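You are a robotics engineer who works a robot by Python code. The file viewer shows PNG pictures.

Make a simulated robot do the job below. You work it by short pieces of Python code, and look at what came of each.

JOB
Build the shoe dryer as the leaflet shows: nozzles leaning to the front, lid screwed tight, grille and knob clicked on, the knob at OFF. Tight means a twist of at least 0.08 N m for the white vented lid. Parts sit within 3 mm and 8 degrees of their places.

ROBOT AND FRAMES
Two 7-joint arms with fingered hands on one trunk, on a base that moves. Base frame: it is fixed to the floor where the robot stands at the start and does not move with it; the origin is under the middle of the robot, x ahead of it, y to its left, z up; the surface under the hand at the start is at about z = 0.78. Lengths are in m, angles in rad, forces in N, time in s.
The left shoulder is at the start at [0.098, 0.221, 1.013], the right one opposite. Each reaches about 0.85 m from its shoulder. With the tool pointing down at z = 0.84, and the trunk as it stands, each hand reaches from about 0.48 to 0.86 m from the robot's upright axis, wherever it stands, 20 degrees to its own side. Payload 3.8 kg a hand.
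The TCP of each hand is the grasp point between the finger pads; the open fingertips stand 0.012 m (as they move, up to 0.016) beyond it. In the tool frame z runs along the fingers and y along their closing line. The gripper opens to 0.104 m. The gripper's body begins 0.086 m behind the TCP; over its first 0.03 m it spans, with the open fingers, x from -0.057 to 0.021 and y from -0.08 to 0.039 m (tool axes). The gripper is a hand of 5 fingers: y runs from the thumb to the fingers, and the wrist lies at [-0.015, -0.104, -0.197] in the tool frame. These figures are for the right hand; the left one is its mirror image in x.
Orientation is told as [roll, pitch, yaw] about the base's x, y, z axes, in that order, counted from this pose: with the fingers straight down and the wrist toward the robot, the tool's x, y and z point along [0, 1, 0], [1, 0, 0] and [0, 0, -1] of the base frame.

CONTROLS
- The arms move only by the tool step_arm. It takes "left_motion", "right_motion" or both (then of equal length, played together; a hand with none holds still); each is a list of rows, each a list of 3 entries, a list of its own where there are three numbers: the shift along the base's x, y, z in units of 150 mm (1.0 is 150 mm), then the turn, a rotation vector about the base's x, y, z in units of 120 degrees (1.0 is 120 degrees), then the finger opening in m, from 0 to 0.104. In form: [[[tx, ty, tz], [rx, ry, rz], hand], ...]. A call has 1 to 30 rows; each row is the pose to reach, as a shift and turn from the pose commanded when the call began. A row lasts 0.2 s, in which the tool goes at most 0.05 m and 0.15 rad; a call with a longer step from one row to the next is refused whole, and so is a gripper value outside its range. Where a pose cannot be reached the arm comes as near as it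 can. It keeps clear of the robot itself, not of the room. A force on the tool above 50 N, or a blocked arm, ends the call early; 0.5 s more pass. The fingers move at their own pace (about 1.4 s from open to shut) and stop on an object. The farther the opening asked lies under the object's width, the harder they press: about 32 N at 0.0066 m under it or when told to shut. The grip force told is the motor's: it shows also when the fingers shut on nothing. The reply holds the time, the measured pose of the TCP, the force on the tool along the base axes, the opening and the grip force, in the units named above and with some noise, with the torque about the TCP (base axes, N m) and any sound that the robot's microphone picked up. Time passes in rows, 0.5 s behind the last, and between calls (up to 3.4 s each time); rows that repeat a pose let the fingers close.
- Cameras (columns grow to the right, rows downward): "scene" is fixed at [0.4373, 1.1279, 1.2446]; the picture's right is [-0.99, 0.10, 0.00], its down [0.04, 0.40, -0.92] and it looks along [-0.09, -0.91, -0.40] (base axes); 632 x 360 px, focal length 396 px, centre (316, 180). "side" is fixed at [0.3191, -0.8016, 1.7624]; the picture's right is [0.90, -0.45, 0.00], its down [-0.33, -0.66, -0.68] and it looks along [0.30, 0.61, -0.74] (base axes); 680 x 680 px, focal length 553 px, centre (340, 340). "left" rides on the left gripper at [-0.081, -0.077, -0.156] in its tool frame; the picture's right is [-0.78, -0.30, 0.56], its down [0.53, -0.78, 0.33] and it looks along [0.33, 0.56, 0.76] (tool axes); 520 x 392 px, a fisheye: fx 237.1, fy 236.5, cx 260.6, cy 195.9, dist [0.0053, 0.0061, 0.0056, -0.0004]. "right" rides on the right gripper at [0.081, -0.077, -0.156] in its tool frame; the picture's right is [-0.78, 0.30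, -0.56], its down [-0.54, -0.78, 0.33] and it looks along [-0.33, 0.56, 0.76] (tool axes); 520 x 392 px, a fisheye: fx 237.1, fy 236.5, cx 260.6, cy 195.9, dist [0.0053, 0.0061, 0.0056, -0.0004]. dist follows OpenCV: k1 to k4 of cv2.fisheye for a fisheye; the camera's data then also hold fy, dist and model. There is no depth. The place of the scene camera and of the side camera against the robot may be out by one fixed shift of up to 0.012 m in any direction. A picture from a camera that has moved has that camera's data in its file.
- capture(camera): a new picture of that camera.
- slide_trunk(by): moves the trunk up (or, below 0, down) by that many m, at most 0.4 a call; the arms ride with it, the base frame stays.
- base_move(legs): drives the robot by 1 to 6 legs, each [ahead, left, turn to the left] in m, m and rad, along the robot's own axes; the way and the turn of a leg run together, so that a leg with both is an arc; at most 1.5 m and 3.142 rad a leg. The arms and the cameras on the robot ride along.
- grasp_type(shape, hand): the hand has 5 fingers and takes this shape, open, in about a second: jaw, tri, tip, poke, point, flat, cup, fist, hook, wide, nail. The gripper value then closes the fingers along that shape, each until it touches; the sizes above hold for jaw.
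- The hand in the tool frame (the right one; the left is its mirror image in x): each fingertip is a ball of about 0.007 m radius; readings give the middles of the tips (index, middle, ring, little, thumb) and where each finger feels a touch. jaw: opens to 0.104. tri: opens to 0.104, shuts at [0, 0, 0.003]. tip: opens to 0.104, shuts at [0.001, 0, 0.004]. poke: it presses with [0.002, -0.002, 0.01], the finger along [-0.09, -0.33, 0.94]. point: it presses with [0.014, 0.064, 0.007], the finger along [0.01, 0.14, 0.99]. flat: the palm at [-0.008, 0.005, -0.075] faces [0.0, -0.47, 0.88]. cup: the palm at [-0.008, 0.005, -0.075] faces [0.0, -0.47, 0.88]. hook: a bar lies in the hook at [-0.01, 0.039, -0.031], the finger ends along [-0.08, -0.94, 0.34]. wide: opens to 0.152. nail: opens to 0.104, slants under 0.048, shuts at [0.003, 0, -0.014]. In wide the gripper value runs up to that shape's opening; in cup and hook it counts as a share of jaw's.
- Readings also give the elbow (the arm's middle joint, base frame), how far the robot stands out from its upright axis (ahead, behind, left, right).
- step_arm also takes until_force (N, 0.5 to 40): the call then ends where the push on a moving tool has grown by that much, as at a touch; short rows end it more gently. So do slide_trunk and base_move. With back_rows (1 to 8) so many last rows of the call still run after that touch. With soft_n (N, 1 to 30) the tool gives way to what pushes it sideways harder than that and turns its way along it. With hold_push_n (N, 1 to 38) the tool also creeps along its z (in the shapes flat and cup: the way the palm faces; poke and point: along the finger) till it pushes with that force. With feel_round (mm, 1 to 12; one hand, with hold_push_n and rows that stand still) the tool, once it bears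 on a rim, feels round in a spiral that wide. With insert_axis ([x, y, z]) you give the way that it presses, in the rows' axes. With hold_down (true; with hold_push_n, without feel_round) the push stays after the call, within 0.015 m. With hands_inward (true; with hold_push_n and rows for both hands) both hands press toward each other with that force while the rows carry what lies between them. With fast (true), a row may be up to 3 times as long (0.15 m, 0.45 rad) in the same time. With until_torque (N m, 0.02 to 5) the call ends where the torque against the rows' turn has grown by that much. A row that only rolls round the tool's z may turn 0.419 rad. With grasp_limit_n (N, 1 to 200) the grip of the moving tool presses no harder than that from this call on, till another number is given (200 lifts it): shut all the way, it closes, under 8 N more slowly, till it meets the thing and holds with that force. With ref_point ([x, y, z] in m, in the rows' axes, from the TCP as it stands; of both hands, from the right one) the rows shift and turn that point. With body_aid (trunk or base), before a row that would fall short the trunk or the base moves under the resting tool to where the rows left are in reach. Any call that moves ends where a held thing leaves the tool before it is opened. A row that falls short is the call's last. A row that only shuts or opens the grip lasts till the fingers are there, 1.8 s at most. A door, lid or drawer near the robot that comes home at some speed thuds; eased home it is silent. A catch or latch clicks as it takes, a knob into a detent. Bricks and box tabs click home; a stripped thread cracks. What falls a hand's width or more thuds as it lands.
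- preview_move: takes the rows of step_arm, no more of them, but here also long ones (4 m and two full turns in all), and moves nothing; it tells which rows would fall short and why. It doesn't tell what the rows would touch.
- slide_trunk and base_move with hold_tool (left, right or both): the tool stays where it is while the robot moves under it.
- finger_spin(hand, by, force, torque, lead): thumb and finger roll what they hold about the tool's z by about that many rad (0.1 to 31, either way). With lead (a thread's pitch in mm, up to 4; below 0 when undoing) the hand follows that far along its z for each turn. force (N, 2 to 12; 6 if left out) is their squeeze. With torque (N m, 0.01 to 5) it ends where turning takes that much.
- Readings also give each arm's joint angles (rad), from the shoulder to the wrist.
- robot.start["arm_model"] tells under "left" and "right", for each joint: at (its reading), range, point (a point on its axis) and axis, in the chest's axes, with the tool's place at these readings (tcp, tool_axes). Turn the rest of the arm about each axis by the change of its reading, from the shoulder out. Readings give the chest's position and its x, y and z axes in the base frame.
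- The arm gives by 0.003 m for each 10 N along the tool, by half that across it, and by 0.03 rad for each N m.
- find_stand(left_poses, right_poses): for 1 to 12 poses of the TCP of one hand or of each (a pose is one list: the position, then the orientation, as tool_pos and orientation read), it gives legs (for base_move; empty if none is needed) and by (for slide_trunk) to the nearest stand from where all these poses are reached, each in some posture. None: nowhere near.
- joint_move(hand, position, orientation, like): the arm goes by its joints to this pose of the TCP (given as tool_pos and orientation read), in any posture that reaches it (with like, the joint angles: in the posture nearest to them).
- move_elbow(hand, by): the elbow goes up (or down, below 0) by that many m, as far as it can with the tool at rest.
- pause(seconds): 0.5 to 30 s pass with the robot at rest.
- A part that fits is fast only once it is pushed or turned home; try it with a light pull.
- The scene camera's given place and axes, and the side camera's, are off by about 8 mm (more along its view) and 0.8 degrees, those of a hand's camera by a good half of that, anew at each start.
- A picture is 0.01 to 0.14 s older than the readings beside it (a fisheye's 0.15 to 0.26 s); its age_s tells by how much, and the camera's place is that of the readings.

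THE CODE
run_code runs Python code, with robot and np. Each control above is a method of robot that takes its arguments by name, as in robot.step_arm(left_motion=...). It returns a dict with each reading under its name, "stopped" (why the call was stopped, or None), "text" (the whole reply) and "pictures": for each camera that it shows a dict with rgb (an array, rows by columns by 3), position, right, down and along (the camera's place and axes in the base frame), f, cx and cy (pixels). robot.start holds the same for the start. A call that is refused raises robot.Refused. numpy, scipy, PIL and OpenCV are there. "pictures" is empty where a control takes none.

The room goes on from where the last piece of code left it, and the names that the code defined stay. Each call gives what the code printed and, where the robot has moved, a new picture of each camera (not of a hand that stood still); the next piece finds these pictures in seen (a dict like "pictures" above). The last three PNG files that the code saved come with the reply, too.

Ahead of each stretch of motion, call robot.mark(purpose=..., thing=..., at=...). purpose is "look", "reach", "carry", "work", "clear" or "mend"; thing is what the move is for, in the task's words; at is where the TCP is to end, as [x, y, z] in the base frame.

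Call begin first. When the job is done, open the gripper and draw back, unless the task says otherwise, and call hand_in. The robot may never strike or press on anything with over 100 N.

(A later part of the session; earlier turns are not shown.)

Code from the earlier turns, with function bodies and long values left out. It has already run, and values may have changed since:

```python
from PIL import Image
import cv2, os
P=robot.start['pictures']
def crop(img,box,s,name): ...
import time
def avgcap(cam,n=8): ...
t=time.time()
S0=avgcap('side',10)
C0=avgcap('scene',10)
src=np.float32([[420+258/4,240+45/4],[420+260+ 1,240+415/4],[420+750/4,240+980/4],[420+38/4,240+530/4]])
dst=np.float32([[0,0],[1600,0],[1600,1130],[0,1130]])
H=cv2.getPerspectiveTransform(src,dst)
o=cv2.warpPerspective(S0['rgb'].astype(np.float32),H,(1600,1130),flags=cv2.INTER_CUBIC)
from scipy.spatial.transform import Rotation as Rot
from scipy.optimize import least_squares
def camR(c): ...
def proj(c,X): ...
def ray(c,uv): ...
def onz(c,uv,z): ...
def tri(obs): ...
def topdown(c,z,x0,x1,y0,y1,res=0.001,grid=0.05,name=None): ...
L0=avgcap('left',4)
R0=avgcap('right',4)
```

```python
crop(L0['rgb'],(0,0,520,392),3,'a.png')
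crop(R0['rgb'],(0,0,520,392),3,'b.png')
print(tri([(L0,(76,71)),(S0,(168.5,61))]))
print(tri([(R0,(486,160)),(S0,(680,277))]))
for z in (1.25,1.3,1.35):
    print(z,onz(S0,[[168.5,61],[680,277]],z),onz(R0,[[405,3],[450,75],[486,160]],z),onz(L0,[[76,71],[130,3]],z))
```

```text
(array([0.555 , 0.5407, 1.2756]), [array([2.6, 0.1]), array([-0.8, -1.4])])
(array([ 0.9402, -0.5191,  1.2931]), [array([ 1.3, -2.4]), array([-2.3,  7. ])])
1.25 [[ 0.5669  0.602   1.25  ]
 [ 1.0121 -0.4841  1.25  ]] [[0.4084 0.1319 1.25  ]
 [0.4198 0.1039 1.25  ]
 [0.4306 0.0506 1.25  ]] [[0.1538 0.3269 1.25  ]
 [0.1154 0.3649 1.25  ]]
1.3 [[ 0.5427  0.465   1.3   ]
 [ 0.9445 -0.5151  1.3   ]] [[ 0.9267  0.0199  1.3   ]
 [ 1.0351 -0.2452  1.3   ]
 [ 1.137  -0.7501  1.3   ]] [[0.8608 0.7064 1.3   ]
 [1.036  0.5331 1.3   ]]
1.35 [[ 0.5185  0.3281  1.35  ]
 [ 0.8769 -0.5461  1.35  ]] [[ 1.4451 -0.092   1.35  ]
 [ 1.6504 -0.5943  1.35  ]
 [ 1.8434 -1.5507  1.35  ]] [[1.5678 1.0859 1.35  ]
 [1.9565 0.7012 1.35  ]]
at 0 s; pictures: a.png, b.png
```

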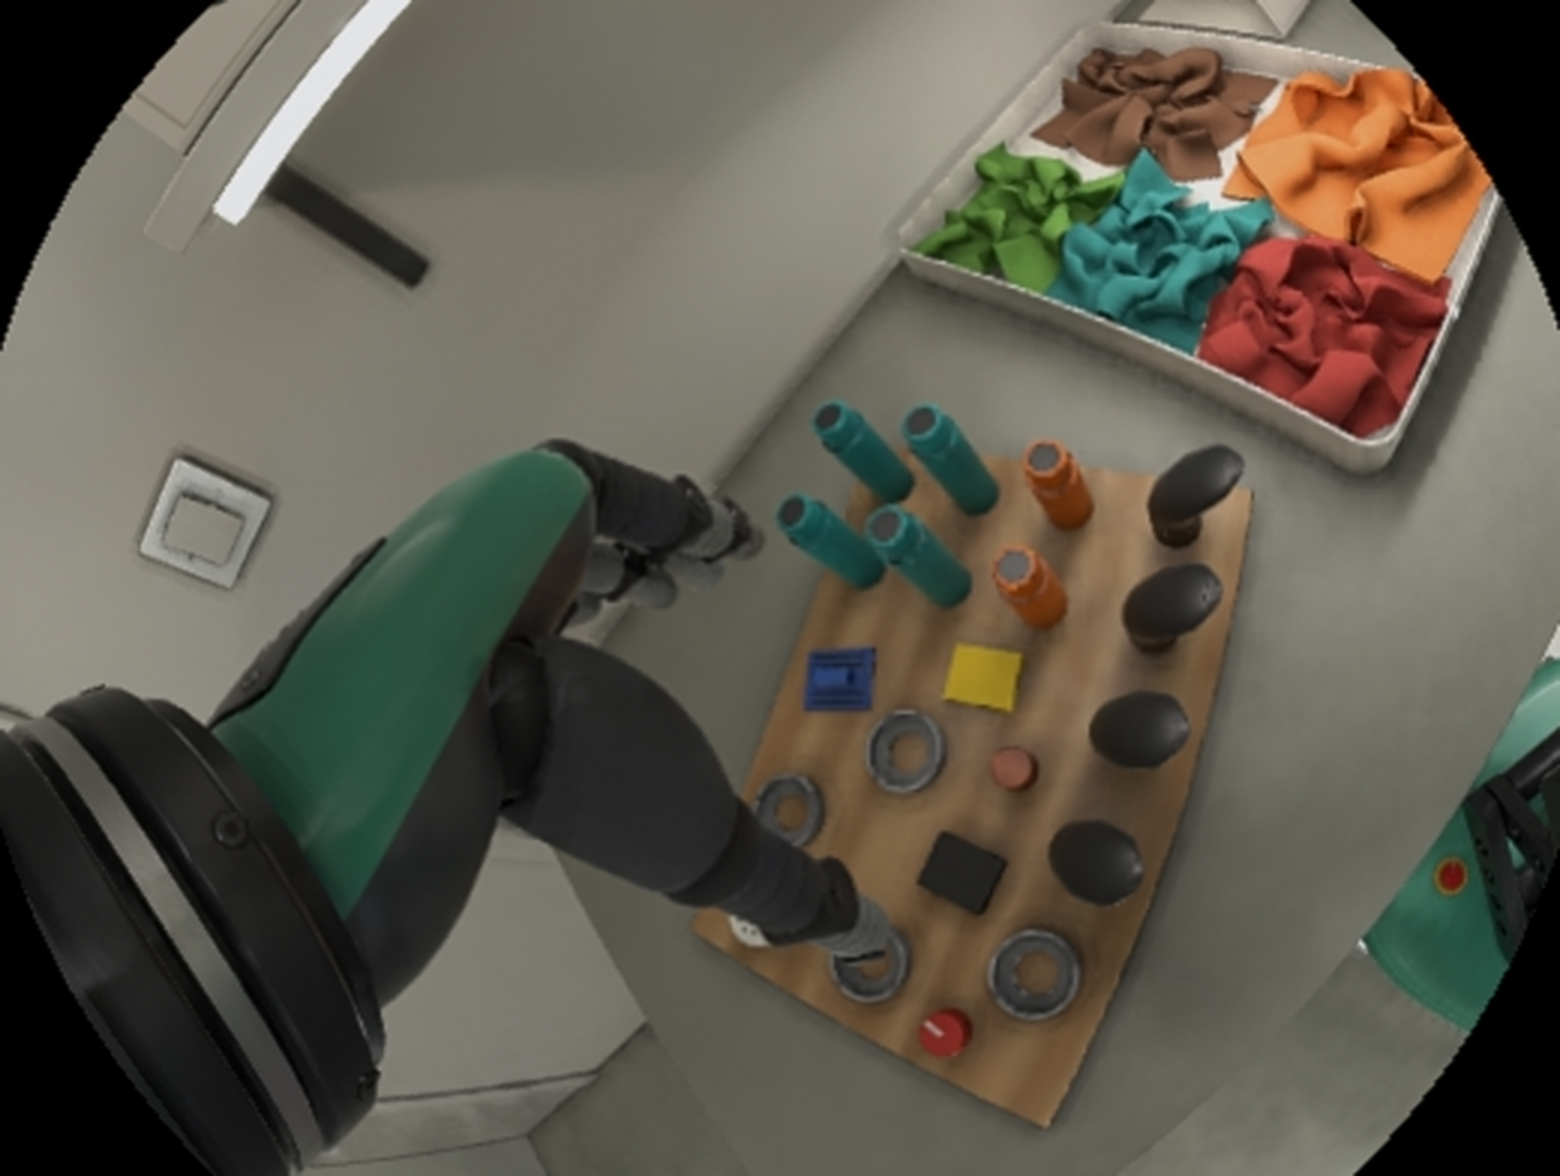

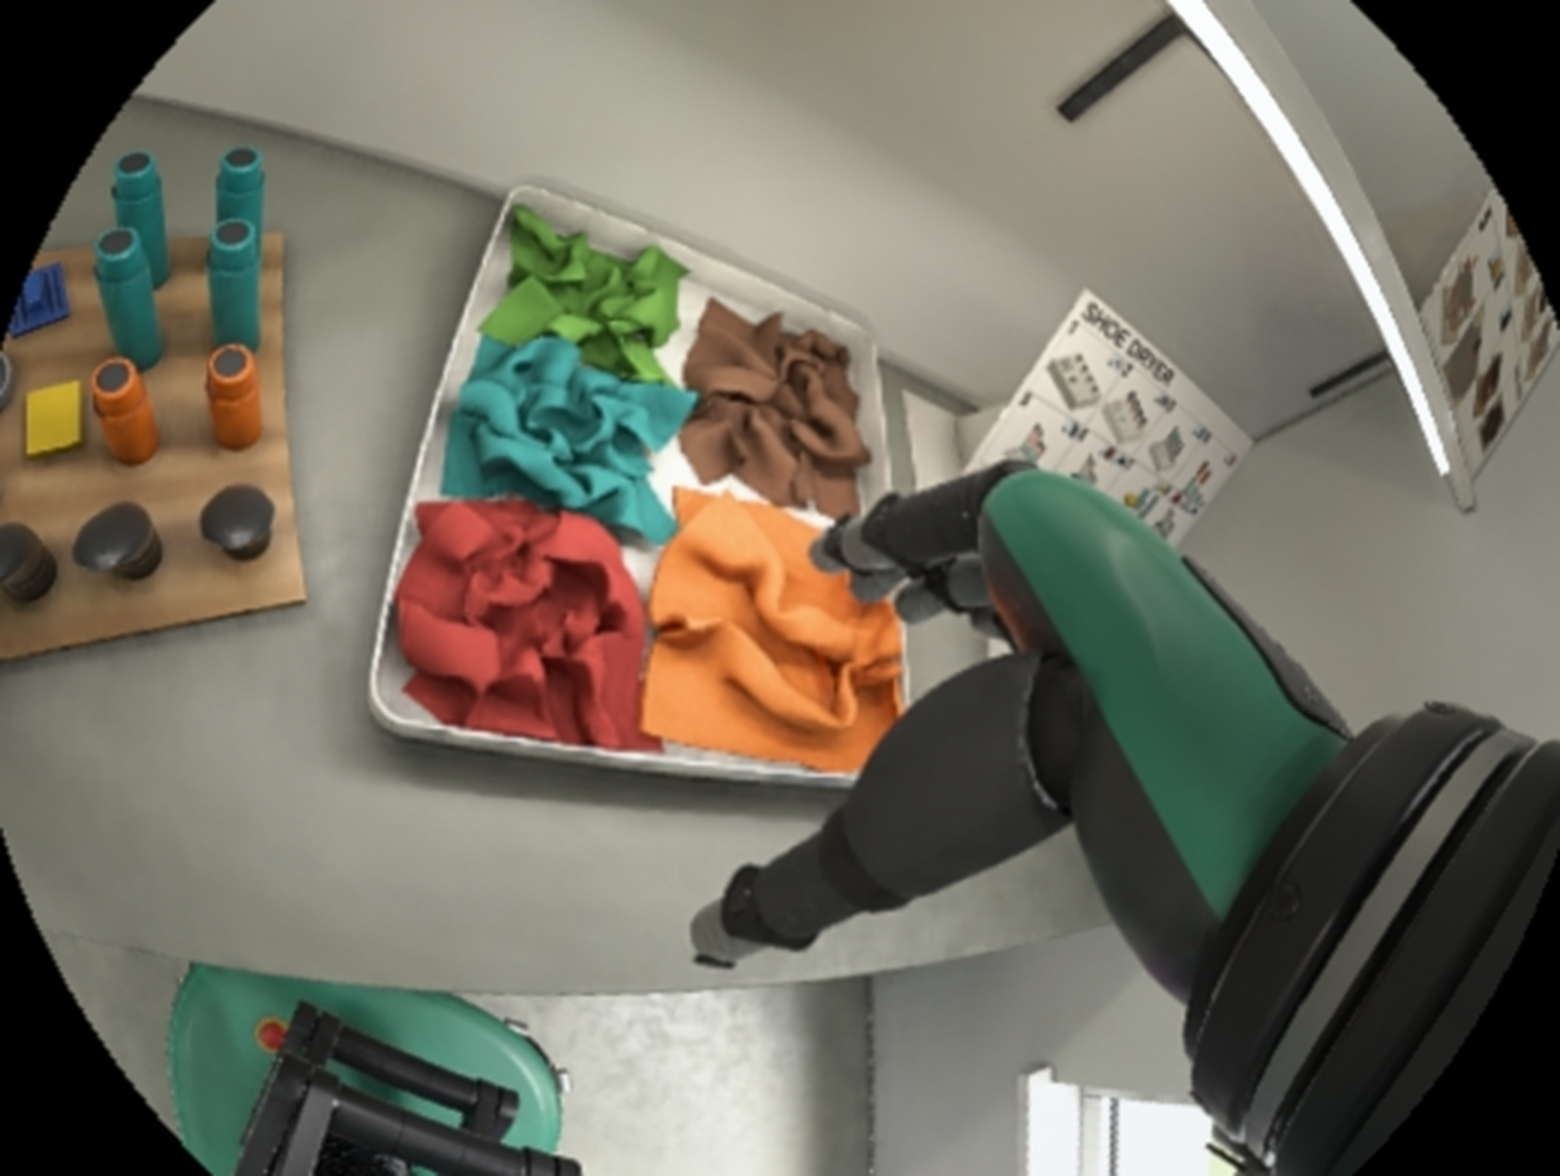

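```python
def corr(c,p):
    q=dict(c); R=camR(c); R2=R@Rot.from_rotvec(p[3:6]).as_matrix()
    q['position']=np.asarray(c['position'])+R@p[:3]; q['right'],q['down'],q['along']=R2.T; return q
l3=lambda a,b:(a/3,b/3); s2=lambda a,b:(a/2,b/2); c4=lambda a,b:(140+a/4,160+b/4); c25=lambda a,b:(a/2.5,b/2.5)
OBS={
'tA':dict(L=l3(829,417),R=l3(241,161),C=c4(134,199),S=s2(477,417)),
'tB':dict(L=l3(921,419),R=l3(233,234),C=c4(271,146),S=s2(455,450)),
'tC':dict(L=l3(795,512),R=l3(134,167),C=c4(233,252),S=s2(428,410)),
'tD':dict(L=l3(884,524),R=l3(117,244),C=c4(369,189),S=s2(404,440)),
'oA':dict(L=l3(1042,459),R=l3(231,362),C=c4(393,154)),
'oB':dict(L=l3(1013,567),R=l3(115,377),C=c4(492,196),S=s2(378,494)),
'b1':dict(L=l3(1253,490),R=l3(305,600),S=s2(416,616)),
'b2':dict(R=l3(282,233),C=c4(52,413),S=s2(521,472)),
'b3':dict(L=l3(1047,1126),C=c4(1195,463)),
'knob':dict(L=l3(943,1032),C=c4(1039,495),S=s2(184,502)),
'pel':dict(L=l3(1013,768),C=c4(688,355)),
'yel':dict(L=l3(983,677),C=c4(546,376),R=l3(52,418)),
'blk':dict(L=l3(962,872),C=c4(799,446)),
'leafTL':dict(R=l3(1086,290),S=s2(969,503),C=c25(225,148)),
'leafBL':dict(S=s2(858,747),C=c25(388,366)),
'sp1':dict(S=(370+325/4,390+110/4),C=c25(456,290)),
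'sp4':dict(S=(370+756/4,390+393/4),C=c25(430,259)),
'led':dict(L=l3(228,215),S=s2(338,122)),
}
cams=dict(L=L0,R=R0,C=C0,S=S0); names=list(OBS)
X0=np.array([tri([(cams[k],uv) for k,uv in OBS[n].items()])[0] for n in names])
def res(p):
    cc={k:corr(cams[k],p[6*i:6*i+6]) for i,k in enumerate('LRCS')}; X=p[24:].reshape(-1,3); r=[]
    for n,x in zip(names,X):
        for k,uv in OBS[n].items(): r+=list((proj(cc[k],x)-uv)/0.5)
    r+=list(p[:6]/np.array([.003]*3+[.005]*3))+list(p[6:12]/np.array([.003]*3+[.005]*3))+list(p[12:18]/np.array([.008]*3+[.009]*3))+list(p[18:24]/np.array([.008]*3+[.009]*3))
    return np.array(r)
s=least_squares(res,np.r_[np.zeros(24),X0.ravel()],loss='soft_l1')
print(s.x[:24].reshape(4,6)); print(np.sqrt(np.mean(s.fun[:-24]**2))*0.5)
CP={k:s.x[6*i:6*i+6].copy() for i,k in enumerate(['left','right','scene','side'])}
for n,x in zip(names,s.x[24:].reshape(-1,3)): print(n,x)
Sc=corr(S0,CP['side']); Cc=corr(C0,CP['scene']); Lc=corr(L0,CP['left']); Rc=corr(R0,CP['right'])
topdown(Sc,0.15,-0.4,1.2,-1.2,0.6,0.0015,0.1,'a.png')
topdown(Sc,0.828,0.6,1.0,-0.7,-0.2,0.0004,0.05,'b.png')
topdown(Lc,0.15,-0.4,1.0,-0.4,1.2,0.0015,0.1,'c.png')
```

```text
[[ 0.0025  0.0013  0.0035 -0.0018  0.0013 -0.0037]
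 [ 0.0004 -0.0009 -0.0016  0.0042 -0.0001  0.0004]
 [-0.0106 -0.0163  0.0002 -0.0323  0.0009 -0.0192]
 [-0.0047 -0.0018 -0.0073 -0.0031  0.0004  0.0047]]
0.9610471960781822
tA [0.6404 0.4689 0.8977]
tB [0.5886 0.4163 0.8966]
tC [0.5869 0.5204 0.8979]
tD [0.5348 0.4688 0.8984]
oA [0.5348 0.3646 0.8621]
oB [0.4807 0.4169 0.8635]
b1 [0.4638 0.2475 0.7915]
b2 [0.693  0.4744 0.785 ]
b3 [0.1571 0.5585 0.7907]
knob [0.2439 0.5948 0.8077]
pel [0.3858 0.4834 0.8091]
yel [0.4551 0.4778 0.7964]
blk [0.3404 0.5449 0.8001]
leafTL [ 0.987  -0.1247  1.0493]
leafBL [ 0.8536 -0.178   0.782 ]
sp1 [ 0.7961 -0.3336  0.8434]
sp4 [ 0.8874 -0.5487  0.8356]
led [0.5557 0.5445 1.273 ]
at 0 s; pictures: a.png, b.png, c.png
```

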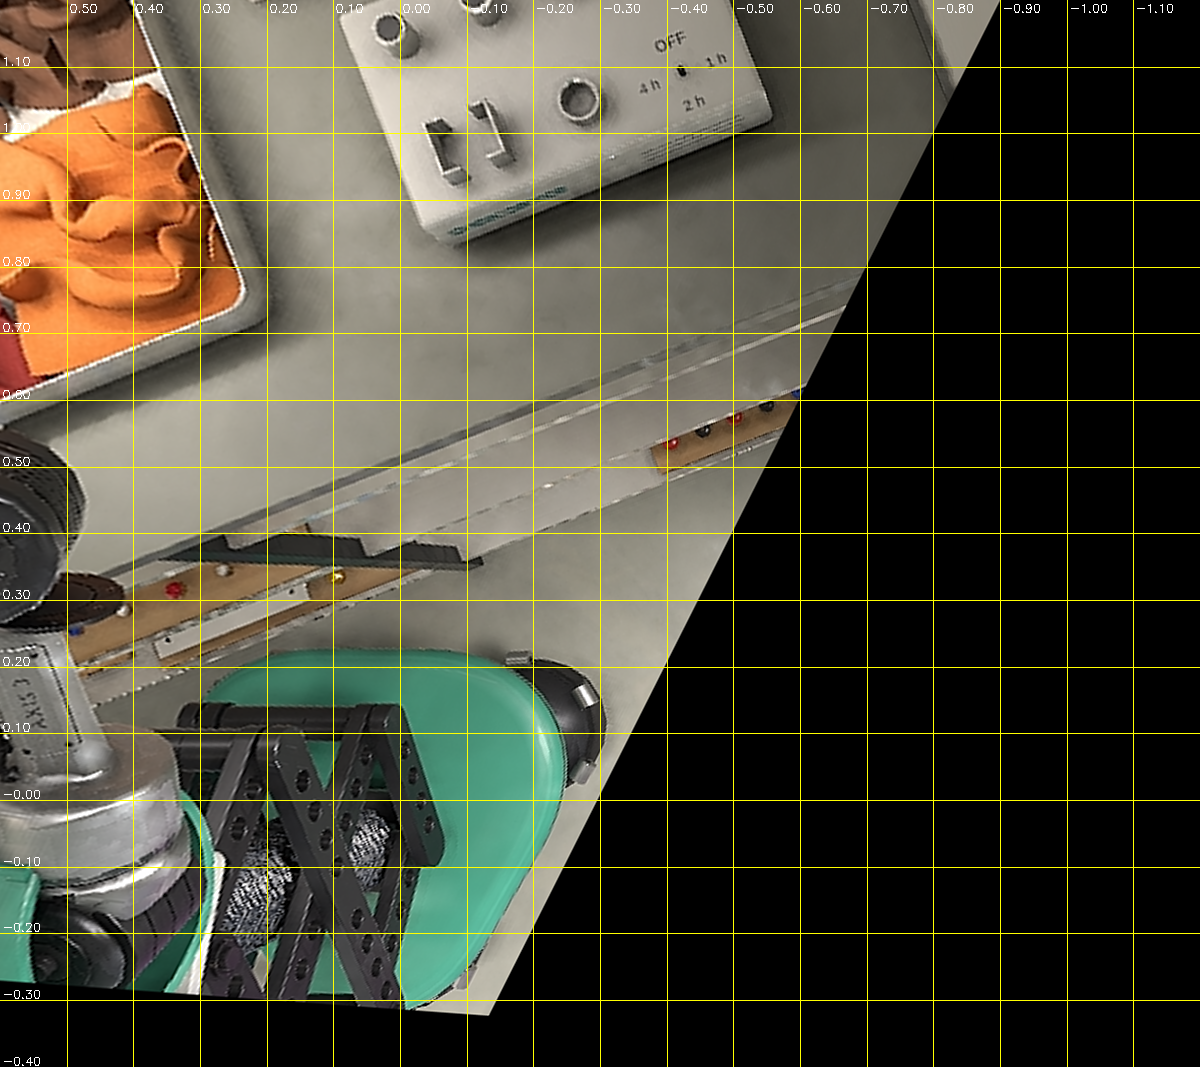

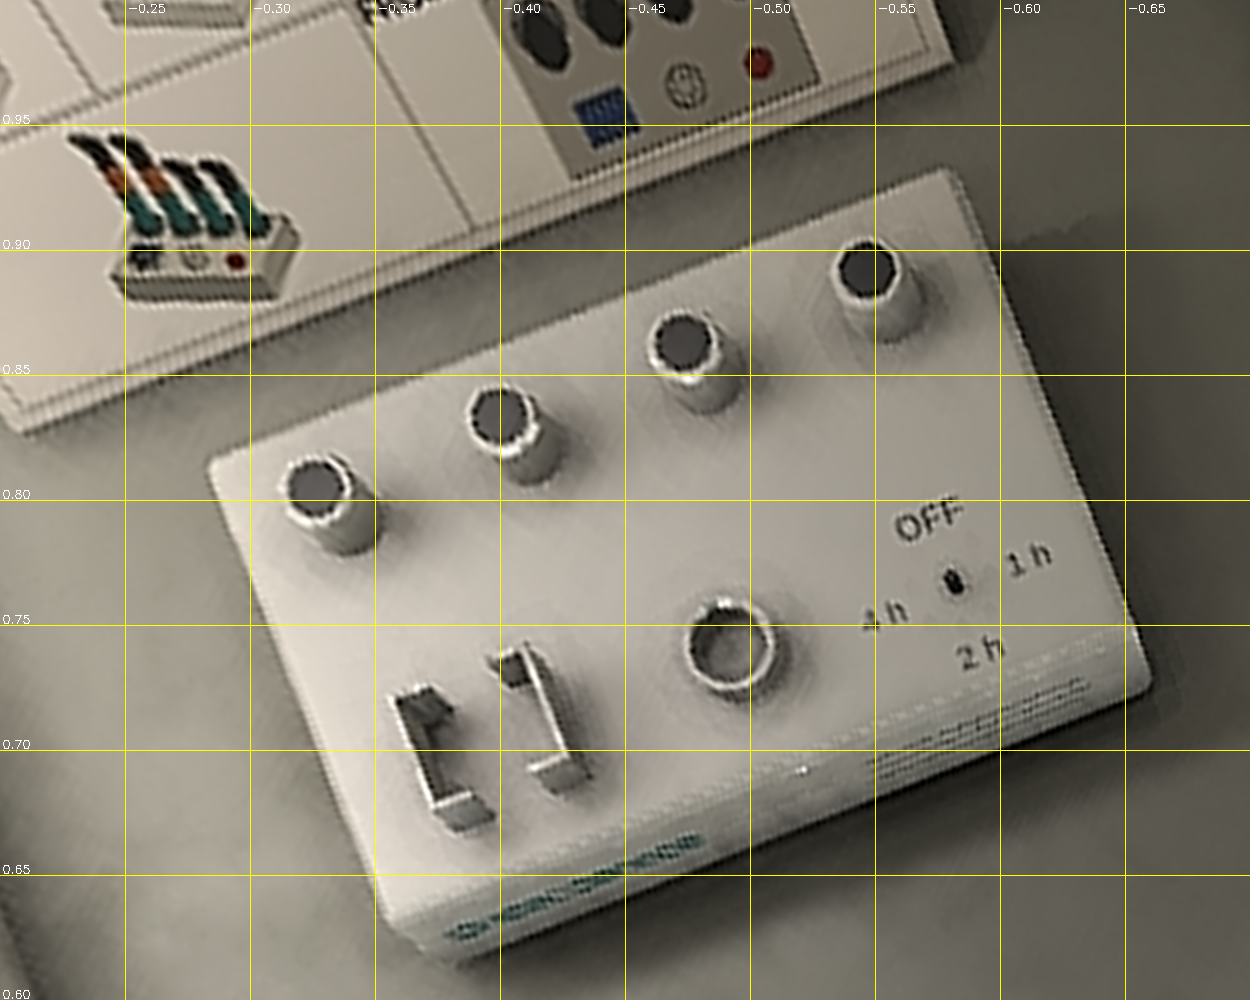

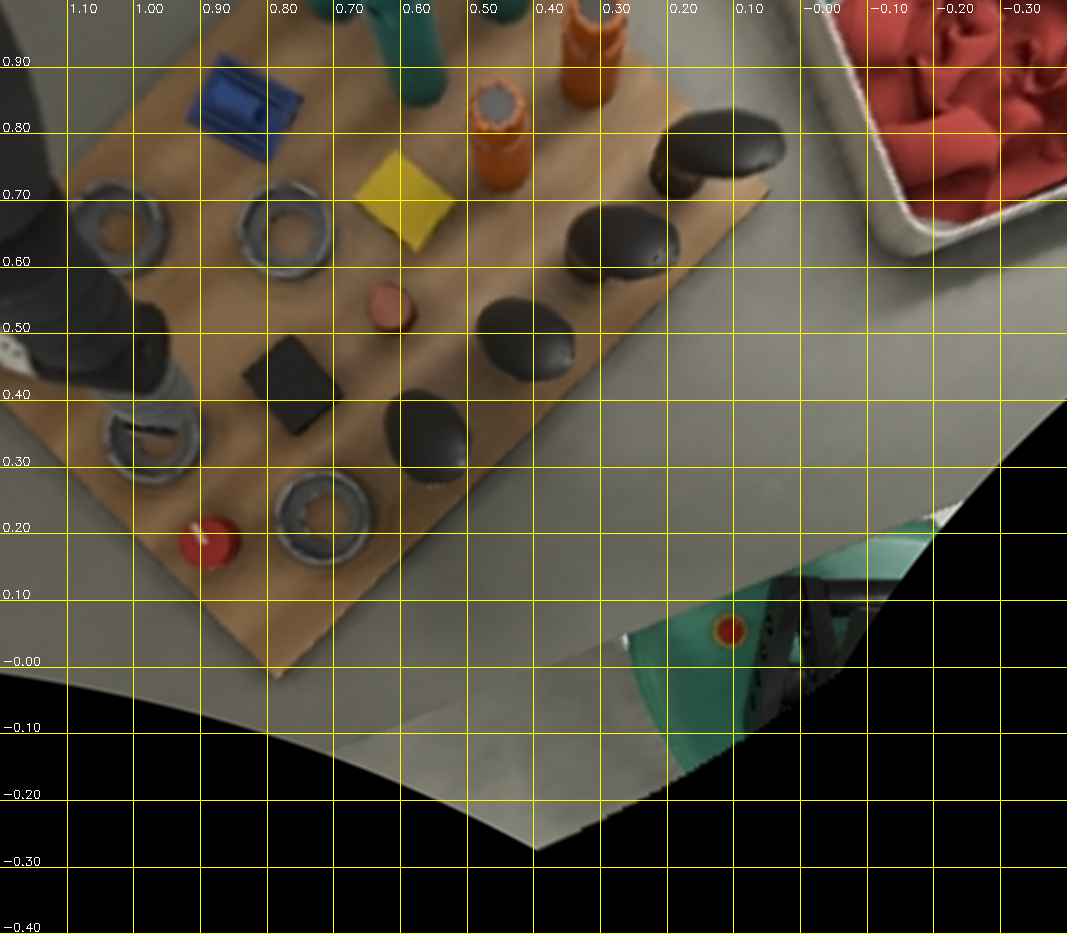

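```python
AM=robot.start['arm_model']
R00=np.array([[0,1,0],[1,0,0],[0,0,-1.]]).T
def oriR(o): return Rot.from_euler('xyz',o).as_matrix()@R00
def Rori(R): return Rot.from_matrix(R@R00.T).as_euler('xyz')
def Rz(a): return Rot.from_rotvec([0,0,a]).as_matrix()
ANG=0.38
def uv2xy(u,v): return (Rz(ANG)@[u,v,0])[:2]
def xy2uv(p): return (Rz(-ANG)@[p[0],p[1],0])[:2]
def fk(h,q):
    m=AM[h]; R=np.eye(3); t=np.zeros(3); pts=[]; ax=[]
    for i in range(7):
        a=np.array(m['axis'][i]); a=a/np.linalg.norm(a); p=np.array(m['point'][i])
        pts.append(R@p+t); ax.append(R@a)
        Ri=Rot.from_rotvec(a*(q[i]-m['at'][i])).as_matrix(); t=t+R@(p-Ri@p); R=R@Ri
    return R@np.array(m['tcp'])+t, R@np.array(m['tool_axes']).T, np.array(pts), np.array(ax)
def chest(stand,cz=1.0245,cx=0.063,pitch=0.314):
    R=Rz(stand[2])@Rot.from_rotvec([0,pitch,0]).as_matrix(); return np.array([stand[0],stand[1],0])+Rz(stand[2])@[cx,0,cz],R
def ik(h,ch,p,R,q0=None):
    m=AM[h]; lo,hi=np.array(m['range']).T; pc=ch[1].T@(np.array(p)-ch[0]); Rc=ch[1].T@R; mid=(lo+hi)/2
    def f(q):
        a,b,_,_=fk(h,q); return np.r_[(a-pc)*100,Rot.from_matrix(b@Rc.T).as_rotvec()*20,0.3*((q-mid)/((hi-lo)/2))**3]
    q0=np.clip(np.array(m['at']) if q0 is None else q0,lo+1e-3,hi-1e-3)
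    s=least_squares(f,q0,bounds=(lo,hi),max_nfev=60); q=s.x
    a,b,pts,_=fk(h,q)
    return q,np.linalg.norm(s.fun[:3])/100,np.min(np.minimum(q-lo,hi-q)),ch[0]+ch[1]@pts[3]
for h in ('left','right'):
    a,b,pts,ax=fk(h,AM[h]['at']); print(np.linalg.norm(pts[3]-pts[1]),np.linalg.norm(pts[5]-pts[3]), b.T@(pts[5]-a), b.T@ax[6])
r=robot.find_stand(left_poses=[[0.795,-0.335,0.85,0,0,ANG],[0.824,-0.41,1.08,0,0,ANG],[0.705,-0.40,0.84,0,0,ANG]],right_poses=[[0.883,-0.555,0.85,0,0,ANG],[0.854,-0.48,1.03,0,0,ANG],[0.765,-0.583,0.84,0,0,ANG]]); print(r)
r=robot.find_stand(left_poses=[[0.44,0.655,0.805,0,0,0.7]],right_poses=[[0.255,0.53,0.805,0,0,1.2]]); print(r)
r=robot.find_stand(left_poses=[[0.587,0.52,0.87,0,0,0.7]],right_poses=[[0.64,0.469,0.87,0,0,0.7]]); print(r)
```

```text
0.29344720138382646 0.32931169125920806 [ 0.015  -0.1044 -0.1973] [ 0.     -0.6018 -0.7986]
0.29342714598346215 0.3293493737659144 [-0.015  -0.1044 -0.1973] [0.     0.6018 0.7987]
{'stopped': None, 'text': 'legs: [[0.225, -0.45, 0.0]]\nby: 0.0', 'legs': [[0.225, -0.45, 0.0]], 'by': 0.0, 'pictures': {}}
{'stopped': None, 'text': 'legs: [[-0.075, 0.225, 0.0]]\nby: 0.0', 'legs': [[-0.075, 0.225, 0.0]], 'by': 0.0, 'pictures': {}}
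{'stopped': None, 'text': 'legs: [[0.0, 0.075, 0.0], [0.0, 0.0, 0.524]]\nby: -0.1', 'legs': [[0.0, 0.075, 0.0], [0.0, 0.0, 0.524]], 'by': -0.1, 'pictures': {}}
at 0 s; pictures: scene, side
```

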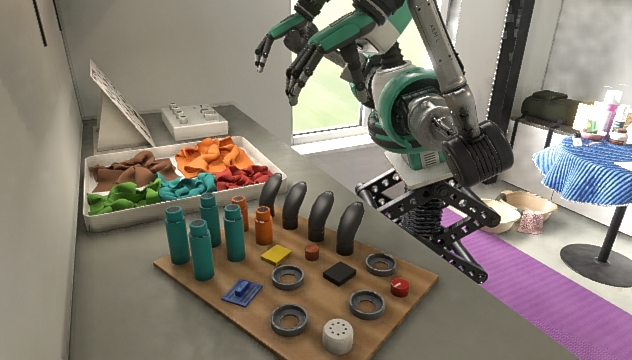

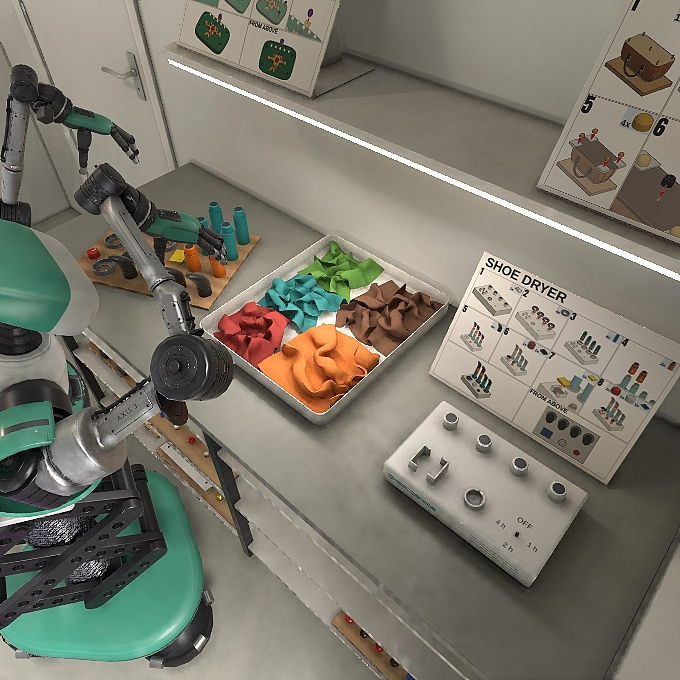

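```python
def ev(stand_uvh,items,**kw):
    st=list(uv2xy(*stand_uvh[:2]))+[ANG+np.radians(stand_uvh[2])]; ch=chest(st,**kw)
    print('stand',stand_uvh,np.round(st,3),kw)
    for n,h,u,v,z,yaw in items:
        q0=[0.9,0.7,0.3,1.3,1.0*(1 if h=='left' else -1),-1.2 if h=='left' else 1.2,0]
        best=None
        for q00 in (q0,AM[h]['at']):
            o=ik(h,ch,list(uv2xy(u,v))+[z],oriR([0,0,ANG+np.radians(yaw)]),np.array(q00))
            if best is None or (o[1]<0.002,o[2])>(best[1]<0.002,best[2]): best=o
        q,e,mg,el=best
        print(' %-6s %-5s err %.3f margin %.2f elbow uv %s z %.2f q %s'%(n,h,e,mg,np.round(xy2uv(el),2),el[2],np.round(q,1)))
D=[('sp1','left',.614,-.606,.84,0),('sp2','left',.614,-.685,.84,0),('sp2hi','left',.60,-.685,1.10,0),('sp1hi','left',.60,-.606,1.10,0),('frame','left',.506,-.633,.84,0),('cup','left',.498,-.734,.85,-20),
('sp2','right',.614,-.685,1.0,0),('sp4','right',.614,-.843,.84,0),('sp3hi','right',.6,-.764,1.05,0),('cup','right',.498,-.734,.85,0),('knob','right',.494,-.825,.84,0),
('idleL','left',.5,-.35,1.0,0),('idleR','right',.48,-.85,1.0,0)]
ev((-0.02,-0.45,-15),D); ev((-0.02,-0.45,-15),D,cz=1.15,cx=0.0,pitch=0.0)
Pk=[('r2','left',.652,.445,.805,10),('r3','left',.519,.476,.805,20),('r1','right',.613,.347,.805,30),('r4','right',.434,.397,.805,50),('tA','left',.769,.198,.87,0),('tB','right',.70,.168,.87,20),('oA','right',.632,.14,.84,20),
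('n1','right',.554,.107,.86,23),('n4','left',.466,.318,.86,23),('blk','left',.518,.38,.80,-70),('yel','left',.6,.275,.8,-64),('gri','left',.698,.345,.805,-50),('knob','right',.447,.462,.81,30),('lid','right',.6,.52,.81,40)]
ev((-0.02,0.2,15),Pk)
```

```text
stand (-0.02, -0.45, -15) [ 0.148 -0.425  0.118] {}
 sp1    left  err 0.000 margin 0.54 elbow uv [ 0.43 -0.27] z 1.04 q [ 2.   0.3 -1.6  1.5  1.  -1.5  1.4]
 sp2    left  err 0.000 margin 0.44 elbow uv [ 0.41 -0.36] z 1.03 q [ 1.9  0.  -1.6  1.1  1.  -1.5  1.4]
 sp2hi  left  err 0.000 margin 0.17 elbow uv [ 0.34 -0.42] z 1.15 q [ 2.4 -0.2 -1.5  0.5  1.3 -1.7  1. ]
 sp1hi  left  err 0.000 margin 0.33 elbow uv [ 0.38 -0.31] z 1.17 q [ 2.4  0.2 -1.5  1.1  1.4 -1.7  1.1]
 frame  left  err 0.000 margin 0.46 elbow uv [ 0.42 -0.29] z 1.08 q [ 2.1  0.3 -1.7  1.7  1.1 -1.5  1.8]
 cup    left  err 0.000 margin 0.44 elbow uv [ 0.41 -0.36] z 1.05 q [ 2.   0.  -1.6  1.5  1.1 -1.4  1.4]
 sp2    right err 0.000 margin 0.61 elbow uv [ 0.25 -0.86] z 1.08 q [ 2.1  0.5 -1.4  1.3  1.3 -1.4  0.6]
 sp4    right err 0.000 margin 0.85 elbow uv [ 0.19 -0.92] z 0.98 q [ 1.7  0.8 -1.2  1.4  1.2 -1.2  0.3]
 sp3hi  right err 0.000 margin 0.55 elbow uv [ 0.22 -0.88] z 1.09 q [ 2.2  0.6 -1.3  1.3  1.4 -1.5  0.4]
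 cup    right err 0.000 margin 0.49 elbow uv [ 0.14 -0.96] z 1.03 q [ 1.9  1.  -1.5  2.  -2.   1.2 -2.3]
 knob   right err 0.000 margin 0.44 elbow uv [ 0.09 -0.97] z 1.01 q [ 1.9  1.2 -1.5  1.9 -1.9  1.1 -2.6]
 idleL  left  err 0.000 margin 0.28 elbow uv [ 0.25 -0.04] z 1.16 q [ 0.1  2.1  0.8  2.2  1.7 -1.4  1.2]
 idleR  right err 0.000 margin 0.48 elbow uv [ 0.06 -0.95] z 1.14 q [-0.3  2.1  1.   1.8  1.8 -1.1  0.4]
stand (-0.02, -0.45, -15) [ 0.148 -0.425  0.118] {'cz': 1.15, 'cx': 0.0, 'pitch': 0.0}
 sp1    left  err 0.000 margin 0.55 elbow uv [ 0.35 -0.3 ] z 1.07 q [ 1.3  0.2 -1.4  1.1  0.6 -1.3  1.3]
 sp2    left  err 0.000 margin 0.15 elbow uv [ 0.31 -0.41] z 1.09 q [ 1.3 -0.3 -1.4  0.5  0.7 -1.1  1.2]
 sp2hi  left  err 0.000 margin 0.17 elbow uv [ 0.31 -0.41] z 1.22 q [ 1.8 -0.2 -1.5  0.5  1.1 -1.4  1. ]
 sp1hi  left  err 0.000 margin 0.54 elbow uv [ 0.35 -0.3 ] z 1.24 q [ 1.9  0.2 -1.6  1.1  1.2 -1.5  1.2]
 frame  left  err 0.000 margin 0.55 elbow uv [ 0.36 -0.29] z 1.08 q [ 1.3  0.2 -1.6  1.4  0.7 -1.5  1.6]
 cup    left  err 0.000 margin 0.34 elbow uv [ 0.33 -0.36] z 1.07 q [ 1.3 -0.1 -1.5  1.1  0.7 -1.2  1.2]
 sp2    right err 0.000 margin 0.79 elbow uv [ 0.21 -0.83] z 1.14 q [ 1.5  0.4 -1.3  1.2  1.1 -1.2  0.5]
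 sp4    right err 0.000 margin 0.00 elbow uv [ 0.19 -0.86] z 1.11 q [ 1.4  0.5 -1.7  0.9 -1.6  0.7 -3. ]
 sp3hi  right err 0.000 margin 0.83 elbow uv [ 0.18 -0.86] z 1.22 q [ 1.8  0.5 -1.7  1.1  1.6 -1.   0.4]
 cup    right err 0.000 margin 0.69 elbow uv [ 0.12 -0.92] z 1.12 q [ 1.5  0.8 -1.7  1.7 -2.2  0.9 -2.3]
 knob   right err 0.000 margin 0.46 elbow uv [ 0.09 -0.94] z 1.12 q [ 1.4  1.  -1.7  1.6 -2.   0.7 -2.5]
 idleL  left  err 0.000 margin 0.31 elbow uv [ 0.28 -0.03] z 1.15 q [ 1.6  1.2 -1.4  2.2  1.  -1.5  1.3]
 idleR  right err 0.000 margin 0.27 elbow uv [ 0.06 -0.95] z 1.16 q [ 1.6  1.1 -1.5  1.7 -1.8  1.1 -2.7]
stand (-0.02, 0.2, 15) [-0.093  0.178  0.642] {}
 r2     left  err 0.000 margin 0.78 elbow uv [0.26 0.6 ] z 0.97 q [ 1.7  0.4 -1.3  1.3  0.9 -1.2  0.8]
 r3     left  err 0.000 margin 0.56 elbow uv [0.18 0.68] z 0.97 q [ 1.7  0.8 -1.4  2.   0.9 -1.4  1.2]
 r1     right err 0.000 margin 0.83 elbow uv [ 0.42 -0.03] z 1.03 q [ 2.   0.5 -1.7  1.6 -2.   1.1 -2.2]
 r4     right err 0.000 margin 0.50 elbow uv [ 0.43 -0.02] z 1.04 q [ 2.   0.5 -1.7  2.  -2.1  1.1 -2. ]
 tA     left  err 0.034 margin 0.00 elbow uv [0.3  0.37] z 1.03 q [ 2.  -0.4 -1.6  0.4  1.2 -0.9  0.6]
 tB     right err 0.000 margin 0.71 elbow uv [ 0.4  -0.12] z 0.98 q [ 1.7  0.8 -1.2  1.5  1.1 -1.3  0.6]
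 oA     right err 0.000 margin 0.63 elbow uv [ 0.35 -0.18] z 1.02 q [ 1.9  1.1 -1.5  1.9 -2.   1.2 -2.3]
 n1     right err 0.000 margin 0.31 elbow uv [ 0.3  -0.23] z 1.01 q [ 1.8  1.3 -1.3  2.2 -1.9  1.2 -2.4]
 n4     left  err 0.000 margin 0.46 elbow uv [0.25 0.6 ] z 1.09 q [ 2.2  0.4 -1.7  2.   1.2 -1.5  1.8]
 blk    left  err 0.000 margin 0.78 elbow uv [0.22 0.65] z 0.94 q [ 1.6  0.6 -1.2  1.6  1.7 -1.2 -0.6]
 yel    left  err 0.000 margin 0.61 elbow uv [0.29 0.54] z 0.96 q [ 1.7  0.2 -1.2  1.2  1.6 -1.2 -0.5]
 gri    left  err 0.000 margin 0.28 elbow uv [0.31 0.46] z 1.00 q [ 1.8 -0.1 -1.1  0.3  1.5 -1.2 -0.8]
 knob   right err 0.000 margin 0.54 elbow uv [0.42 0.08] z 1.06 q [ 2.1  0.1 -1.8  1.7 -2.1  1.3 -1.7]
 lid    right err 0.000 margin 0.32 elbow uv [0.4  0.14] z 1.02 q [ 1.9 -0.1 -1.7  0.9 -1.9  1.  -2.5]
at 0 s; pictures: none, as the robot has not moved
```

```python
from scipy.interpolate import BSpline
ST={}
def upd(r,show=True):
    for k,v in r.items():
        if k not in('pictures','text','stopped'): ST[k]=v
    ST['last']=r
    if show:
        print('t',r.get('time'),'stopped:',r.get('stopped'),'| base',r.get('robot x, y, heading'))
        for h in('left','right'):
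            if h+'_tool_pos' in r: print('  ',h,r[h+'_tool_pos'],r[h+'_orientation'],'F',r[h+'_ft_force'],'T',r[h+'_torque'],'op',r[h+'_opening'],'g',r[h+'_finger_force'],'elb',np.round(xy2uv(r[h+'_elbow']),2),round(r[h+'_elbow'][2],2))
        known=('time','left_','right_','trunk','robot x','stands','chest')
        ex=[l for l in r['text'].split('\n') if not l.startswith(known) or 'touch' in l or 'mean' in l]
        if ex: print('   >>',ex)
    return r
upd(robot.start,False)
def pos(h): return np.array(ST[h+'_tool_pos'],float)
def rot(h): return oriR(ST[h+'_orientation'])
def drive(u,v,hd,**kw):
    x,y,th=ST['robot x, y, heading']; t=uv2xy(u,v); d=(Rz(-th)@[t[0]-x,t[1]-y,0]); dth=ANG+np.radians(hd)-th
    k=1 if abs(dth)<1e-6 else (dth/2)/np.sin(dth/2); l=Rz(-dth/2)@d*k
    print('leg',l[:2],dth,'goal',t,ANG+np.radians(hd))
    return upd(robot.base_move(legs=[[float(l[0]),float(l[1]),float(dth)]],**kw))
robot.mark(purpose='reach',thing='grey rings',at=[0.44,0.55,0.805])
r=upd(robot.grasp_type(shape='tri',hand='right')); print(r['text'])
r=upd(robot.grasp_type(shape='tri',hand='left'),False)
r=drive(-0.03,0.2,15); print(r['text'])
print({k:v for k,v in robot.capture(camera='right').items() if k!='pictures'})
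```

```text
t 0.9 stopped: None | base [-0.0035, 0.0003, -0.004]
   left [0.3584, 0.4758, 1.1035] [0.001, -0.002, 0.0] F [0.8, -0.8, 1.0] T [0.01, 0.03, 0.0] op 0.1036 g 0.0 elb [0.29 0.44] 1.01
   right [0.4262, 0.0611, 1.0899] [0.0, 0.0, 0.0] F [-0.2, 0.6, -0.8] T [-0.03, -0.03, 0.0] op 0.1023 g 0.0 elb [ 0.24 -0.36] 1.15
time: 0.9
left_tool_pos: [0.3584, 0.4758, 1.1035]
left_orientation: [0.001, -0.002, 0.0]
left_ft_force: [0.8, -0.8, 1.0]
left_torque: [0.01, 0.03, 0.0]
left_opening: 0.1036
left_finger_force: 0.0
left_shape: jaw
left_fingertips: [[-0.0065, 0.0579, 0.0032], [0.0107, 0.0591, 0.0042], [0.0277, 0.0596, 0.0003], [0.0429, 0.0568, -0.0191], [0.0008, -0.059, 0.0023]]
left_joint angles: [0.002, 1.466, 1.4, 1.834, 1.628, -2.011, 0.178]
left_elbow: [0.102, 0.5168, 1.0124]
right_tool_pos: [0.4262, 0.0611, 1.0899]
right_orientation: [0.0, 0.0, 0.0]
right_ft_force: [-0.2, 0.6, -0.8]
right_torque: [-0.03, -0.03, 0.0]
right_opening: 0.1023
right_finger_force: 0.0
right_shape: tri
right_fingertips: [[0.0083, 0.0582, 0.0022], [-0.0092, 0.059, 0.0047], [-0.0247, -0.0078, -0.0498], [-0.0344, -0.0102, -0.0549], [0.0003, -0.0595, 0.0014]]
right_joint angles: [2.314, 0.185, -1.121, 1.749, -1.723, 2.005, -1.662]
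right_elbow: [0.3571, -0.2475, 1.147]
trunk travel left (down, up): [-0.109, 0.347]
robot x, y, heading: [-0.0035, 0.0003, -0.004]
stands out: [0.502, 0.316, 0.57, 0.312]
chest position: [0.0594, 0.0011, 1.0245]
chest axes: [[0.9511, 0.0, -0.3088], [0.0, 1.0, -0.0001], [0.3088, 0.0001, 0.9511]]
leg [-0.0396  0.1999] 0.6457993877991495 goal [-0.102   0.1746] 0.6417993877991495
t 4.1 stopped: None | base [-0.1019, 0.1669, 0.66]
   left [-0.1067, 0.7664, 1.1031] [0.002, 0.001, 0.658] F [-0.4, -0.2, 0.3] T [0.01, 0.02, -0.02] op 0.1019 g 0.2 elb [-0.07  0.72] 1.01
   right [0.2028, 0.4801, 1.0904] [0.0, 0.001, 0.658] F [0.0, 0.4, 0.1] T [0.02, 0.01, 0.01] op 0.1023 g 0.0 elb [0.39 0.05] 1.15
time: 4.1
left_tool_pos: [-0.1067, 0.7664, 1.1031]
left_orientation: [0.002, 0.001, 0.658]
left_ft_force: [-0.4, -0.2, 0.3]
left_torque: [0.01, 0.02, -0.02]
left_opening: 0.1019
left_finger_force: 0.2
left_shape: tri
left_fingertips: [[-0.0082, 0.0574, 0.0018], [0.0091, 0.0591, 0.0042], [0.0247, -0.0068, -0.0549], [0.0373, -0.0086, -0.0608], [0.0004, -0.0609, 0.0021]]
left_joint angles: [0.002, 1.466, 1.4, 1.834, 1.628, -2.011, 0.178]
left_elbow: [-0.3304, 0.6392, 1.0109]
right_tool_pos: [0.2028, 0.4801, 1.0904]
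right_orientation: [0.0, 0.001, 0.658]
right_ft_force: [0.0, 0.4, 0.1]
right_torque: [0.02, 0.01, 0.01]
right_opening: 0.1023
right_finger_force: 0.0
right_shape: tri
right_fingertips: [[0.0083, 0.0582, 0.0022], [-0.0092, 0.059, 0.0047], [-0.0248, -0.0076, -0.0553], [-0.0359, -0.0077, -0.0625], [0.0001, -0.0596, 0.0017]]
right_joint angles: [2.316, 0.185, -1.121, 1.747, -1.723, 2.005, -1.662]
right_elbow: [0.3388, 0.1935, 1.1471]
trunk travel left (down, up): [-0.109, 0.347]
robot x, y, heading: [-0.1019, 0.1669, 0.66]
stands out: [0.503, 0.375, 0.569, 0.345]
chest position: [-0.0504, 0.208, 1.0248]
chest axes: [[0.752, 0.582, -0.3095], [-0.6117, 0.7911, 0.0012], [0.2455, 0.1884, 0.9509]]
{'stopped': None, 'text': 'taken', 'taken': ''}
at 4 s; pictures: scene, right, left, side
```

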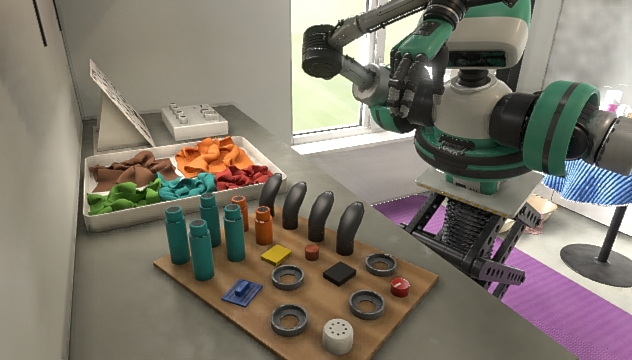

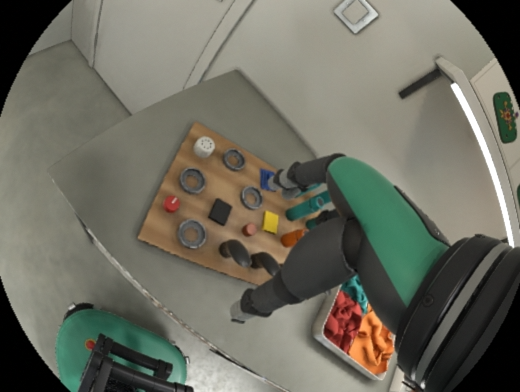

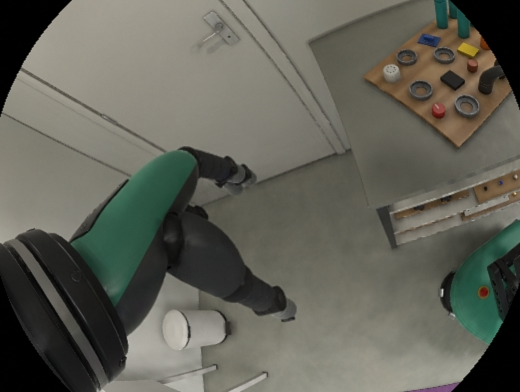

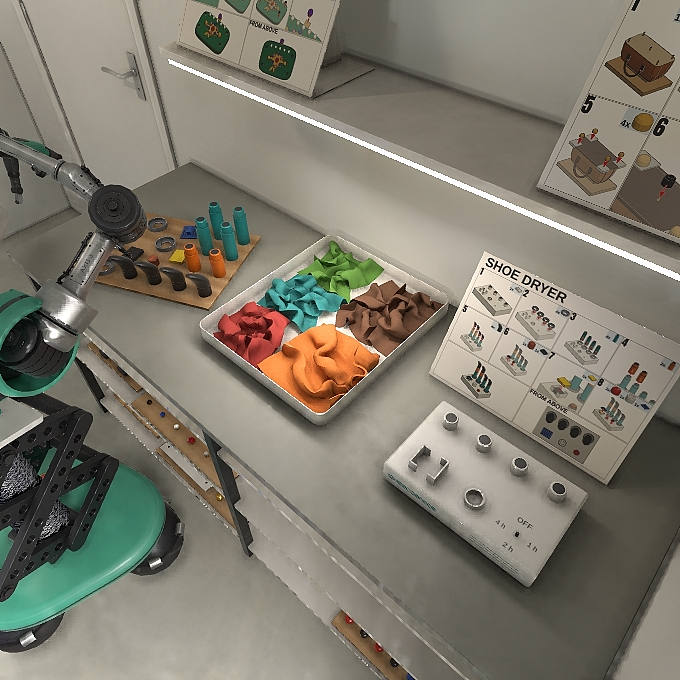

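```python
from scipy.ndimage import map_coordinates, gaussian_filter
DB={'L0':dict(L0,cam='left',base=0),'R0':dict(R0,cam='right',base=0),'S0':dict(S0,cam='side',base=None),'C0':dict(C0,cam='scene',base=None)}
BASEID=[1]
def snap(cam,name,n=3):
    ps=[robot.capture(camera=cam)['pictures'][cam] for i in range(n)]
    q=dict(ps[-1]); q['rgb']=np.mean([p['rgb'].astype(np.float32) for p in ps],0)
    for k in('position','right','down','along'): q[k]=np.mean([p[k] for p in ps],0)
    q['cam']=cam; q['base']=BASEID[0] if cam in('left','right') else None
    if cam in('left','right'): q['tcp']=pos(cam); q['R']=rot(cam); q['tips']=np.array(ST[cam+'_fingertips'])
    q['spread']=np.ptp([p['position'] for p in ps],axis=0)
    DB[name]=q; return q
def cc(name): 
    c=DB[name]; return corr(c,CP[c['cam']])
for cam,nm in(('right','R1'),('left','L1')):
    q=snap(cam,nm); print(q['position'],q['spread'],q['age_s'])
    print(q['R'].T@(q['position']-q['tcp']), q['R'].T@camR(q))
q=snap('scene','C1'); q=snap('side','S1')
topdown(cc('R1'),0.80,0.15,0.70,0.25,0.8,0.0005,0.05,'a.png')
topdown(cc('L1'),0.80,0.15,0.70,0.25,0.8,0.0005,0.05,'b.png')
topdown(cc('L0'),0.80,0.15,0.70,0.25,0.8,0.0005,0.05,'c.png')
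```

```text
[0.0889 0.4978 1.2432] [0. 0. 0.] 0.189
[ 0.0837 -0.0794 -0.1527] [[-0.7767 -0.5339 -0.3341]
 [ 0.2953 -0.7773  0.5555]
 [-0.5563  0.3328  0.7614]]
[-0.1173  0.6543  1.2588] [0. 0. 0.] 0.199
[-0.0819 -0.0771 -0.1558] [[-0.7764  0.5344  0.3342]
 [-0.2953 -0.7768  0.5562]
 [ 0.5568  0.3331  0.7609]]
at 4 s; pictures: a.png, b.png, c.png
```

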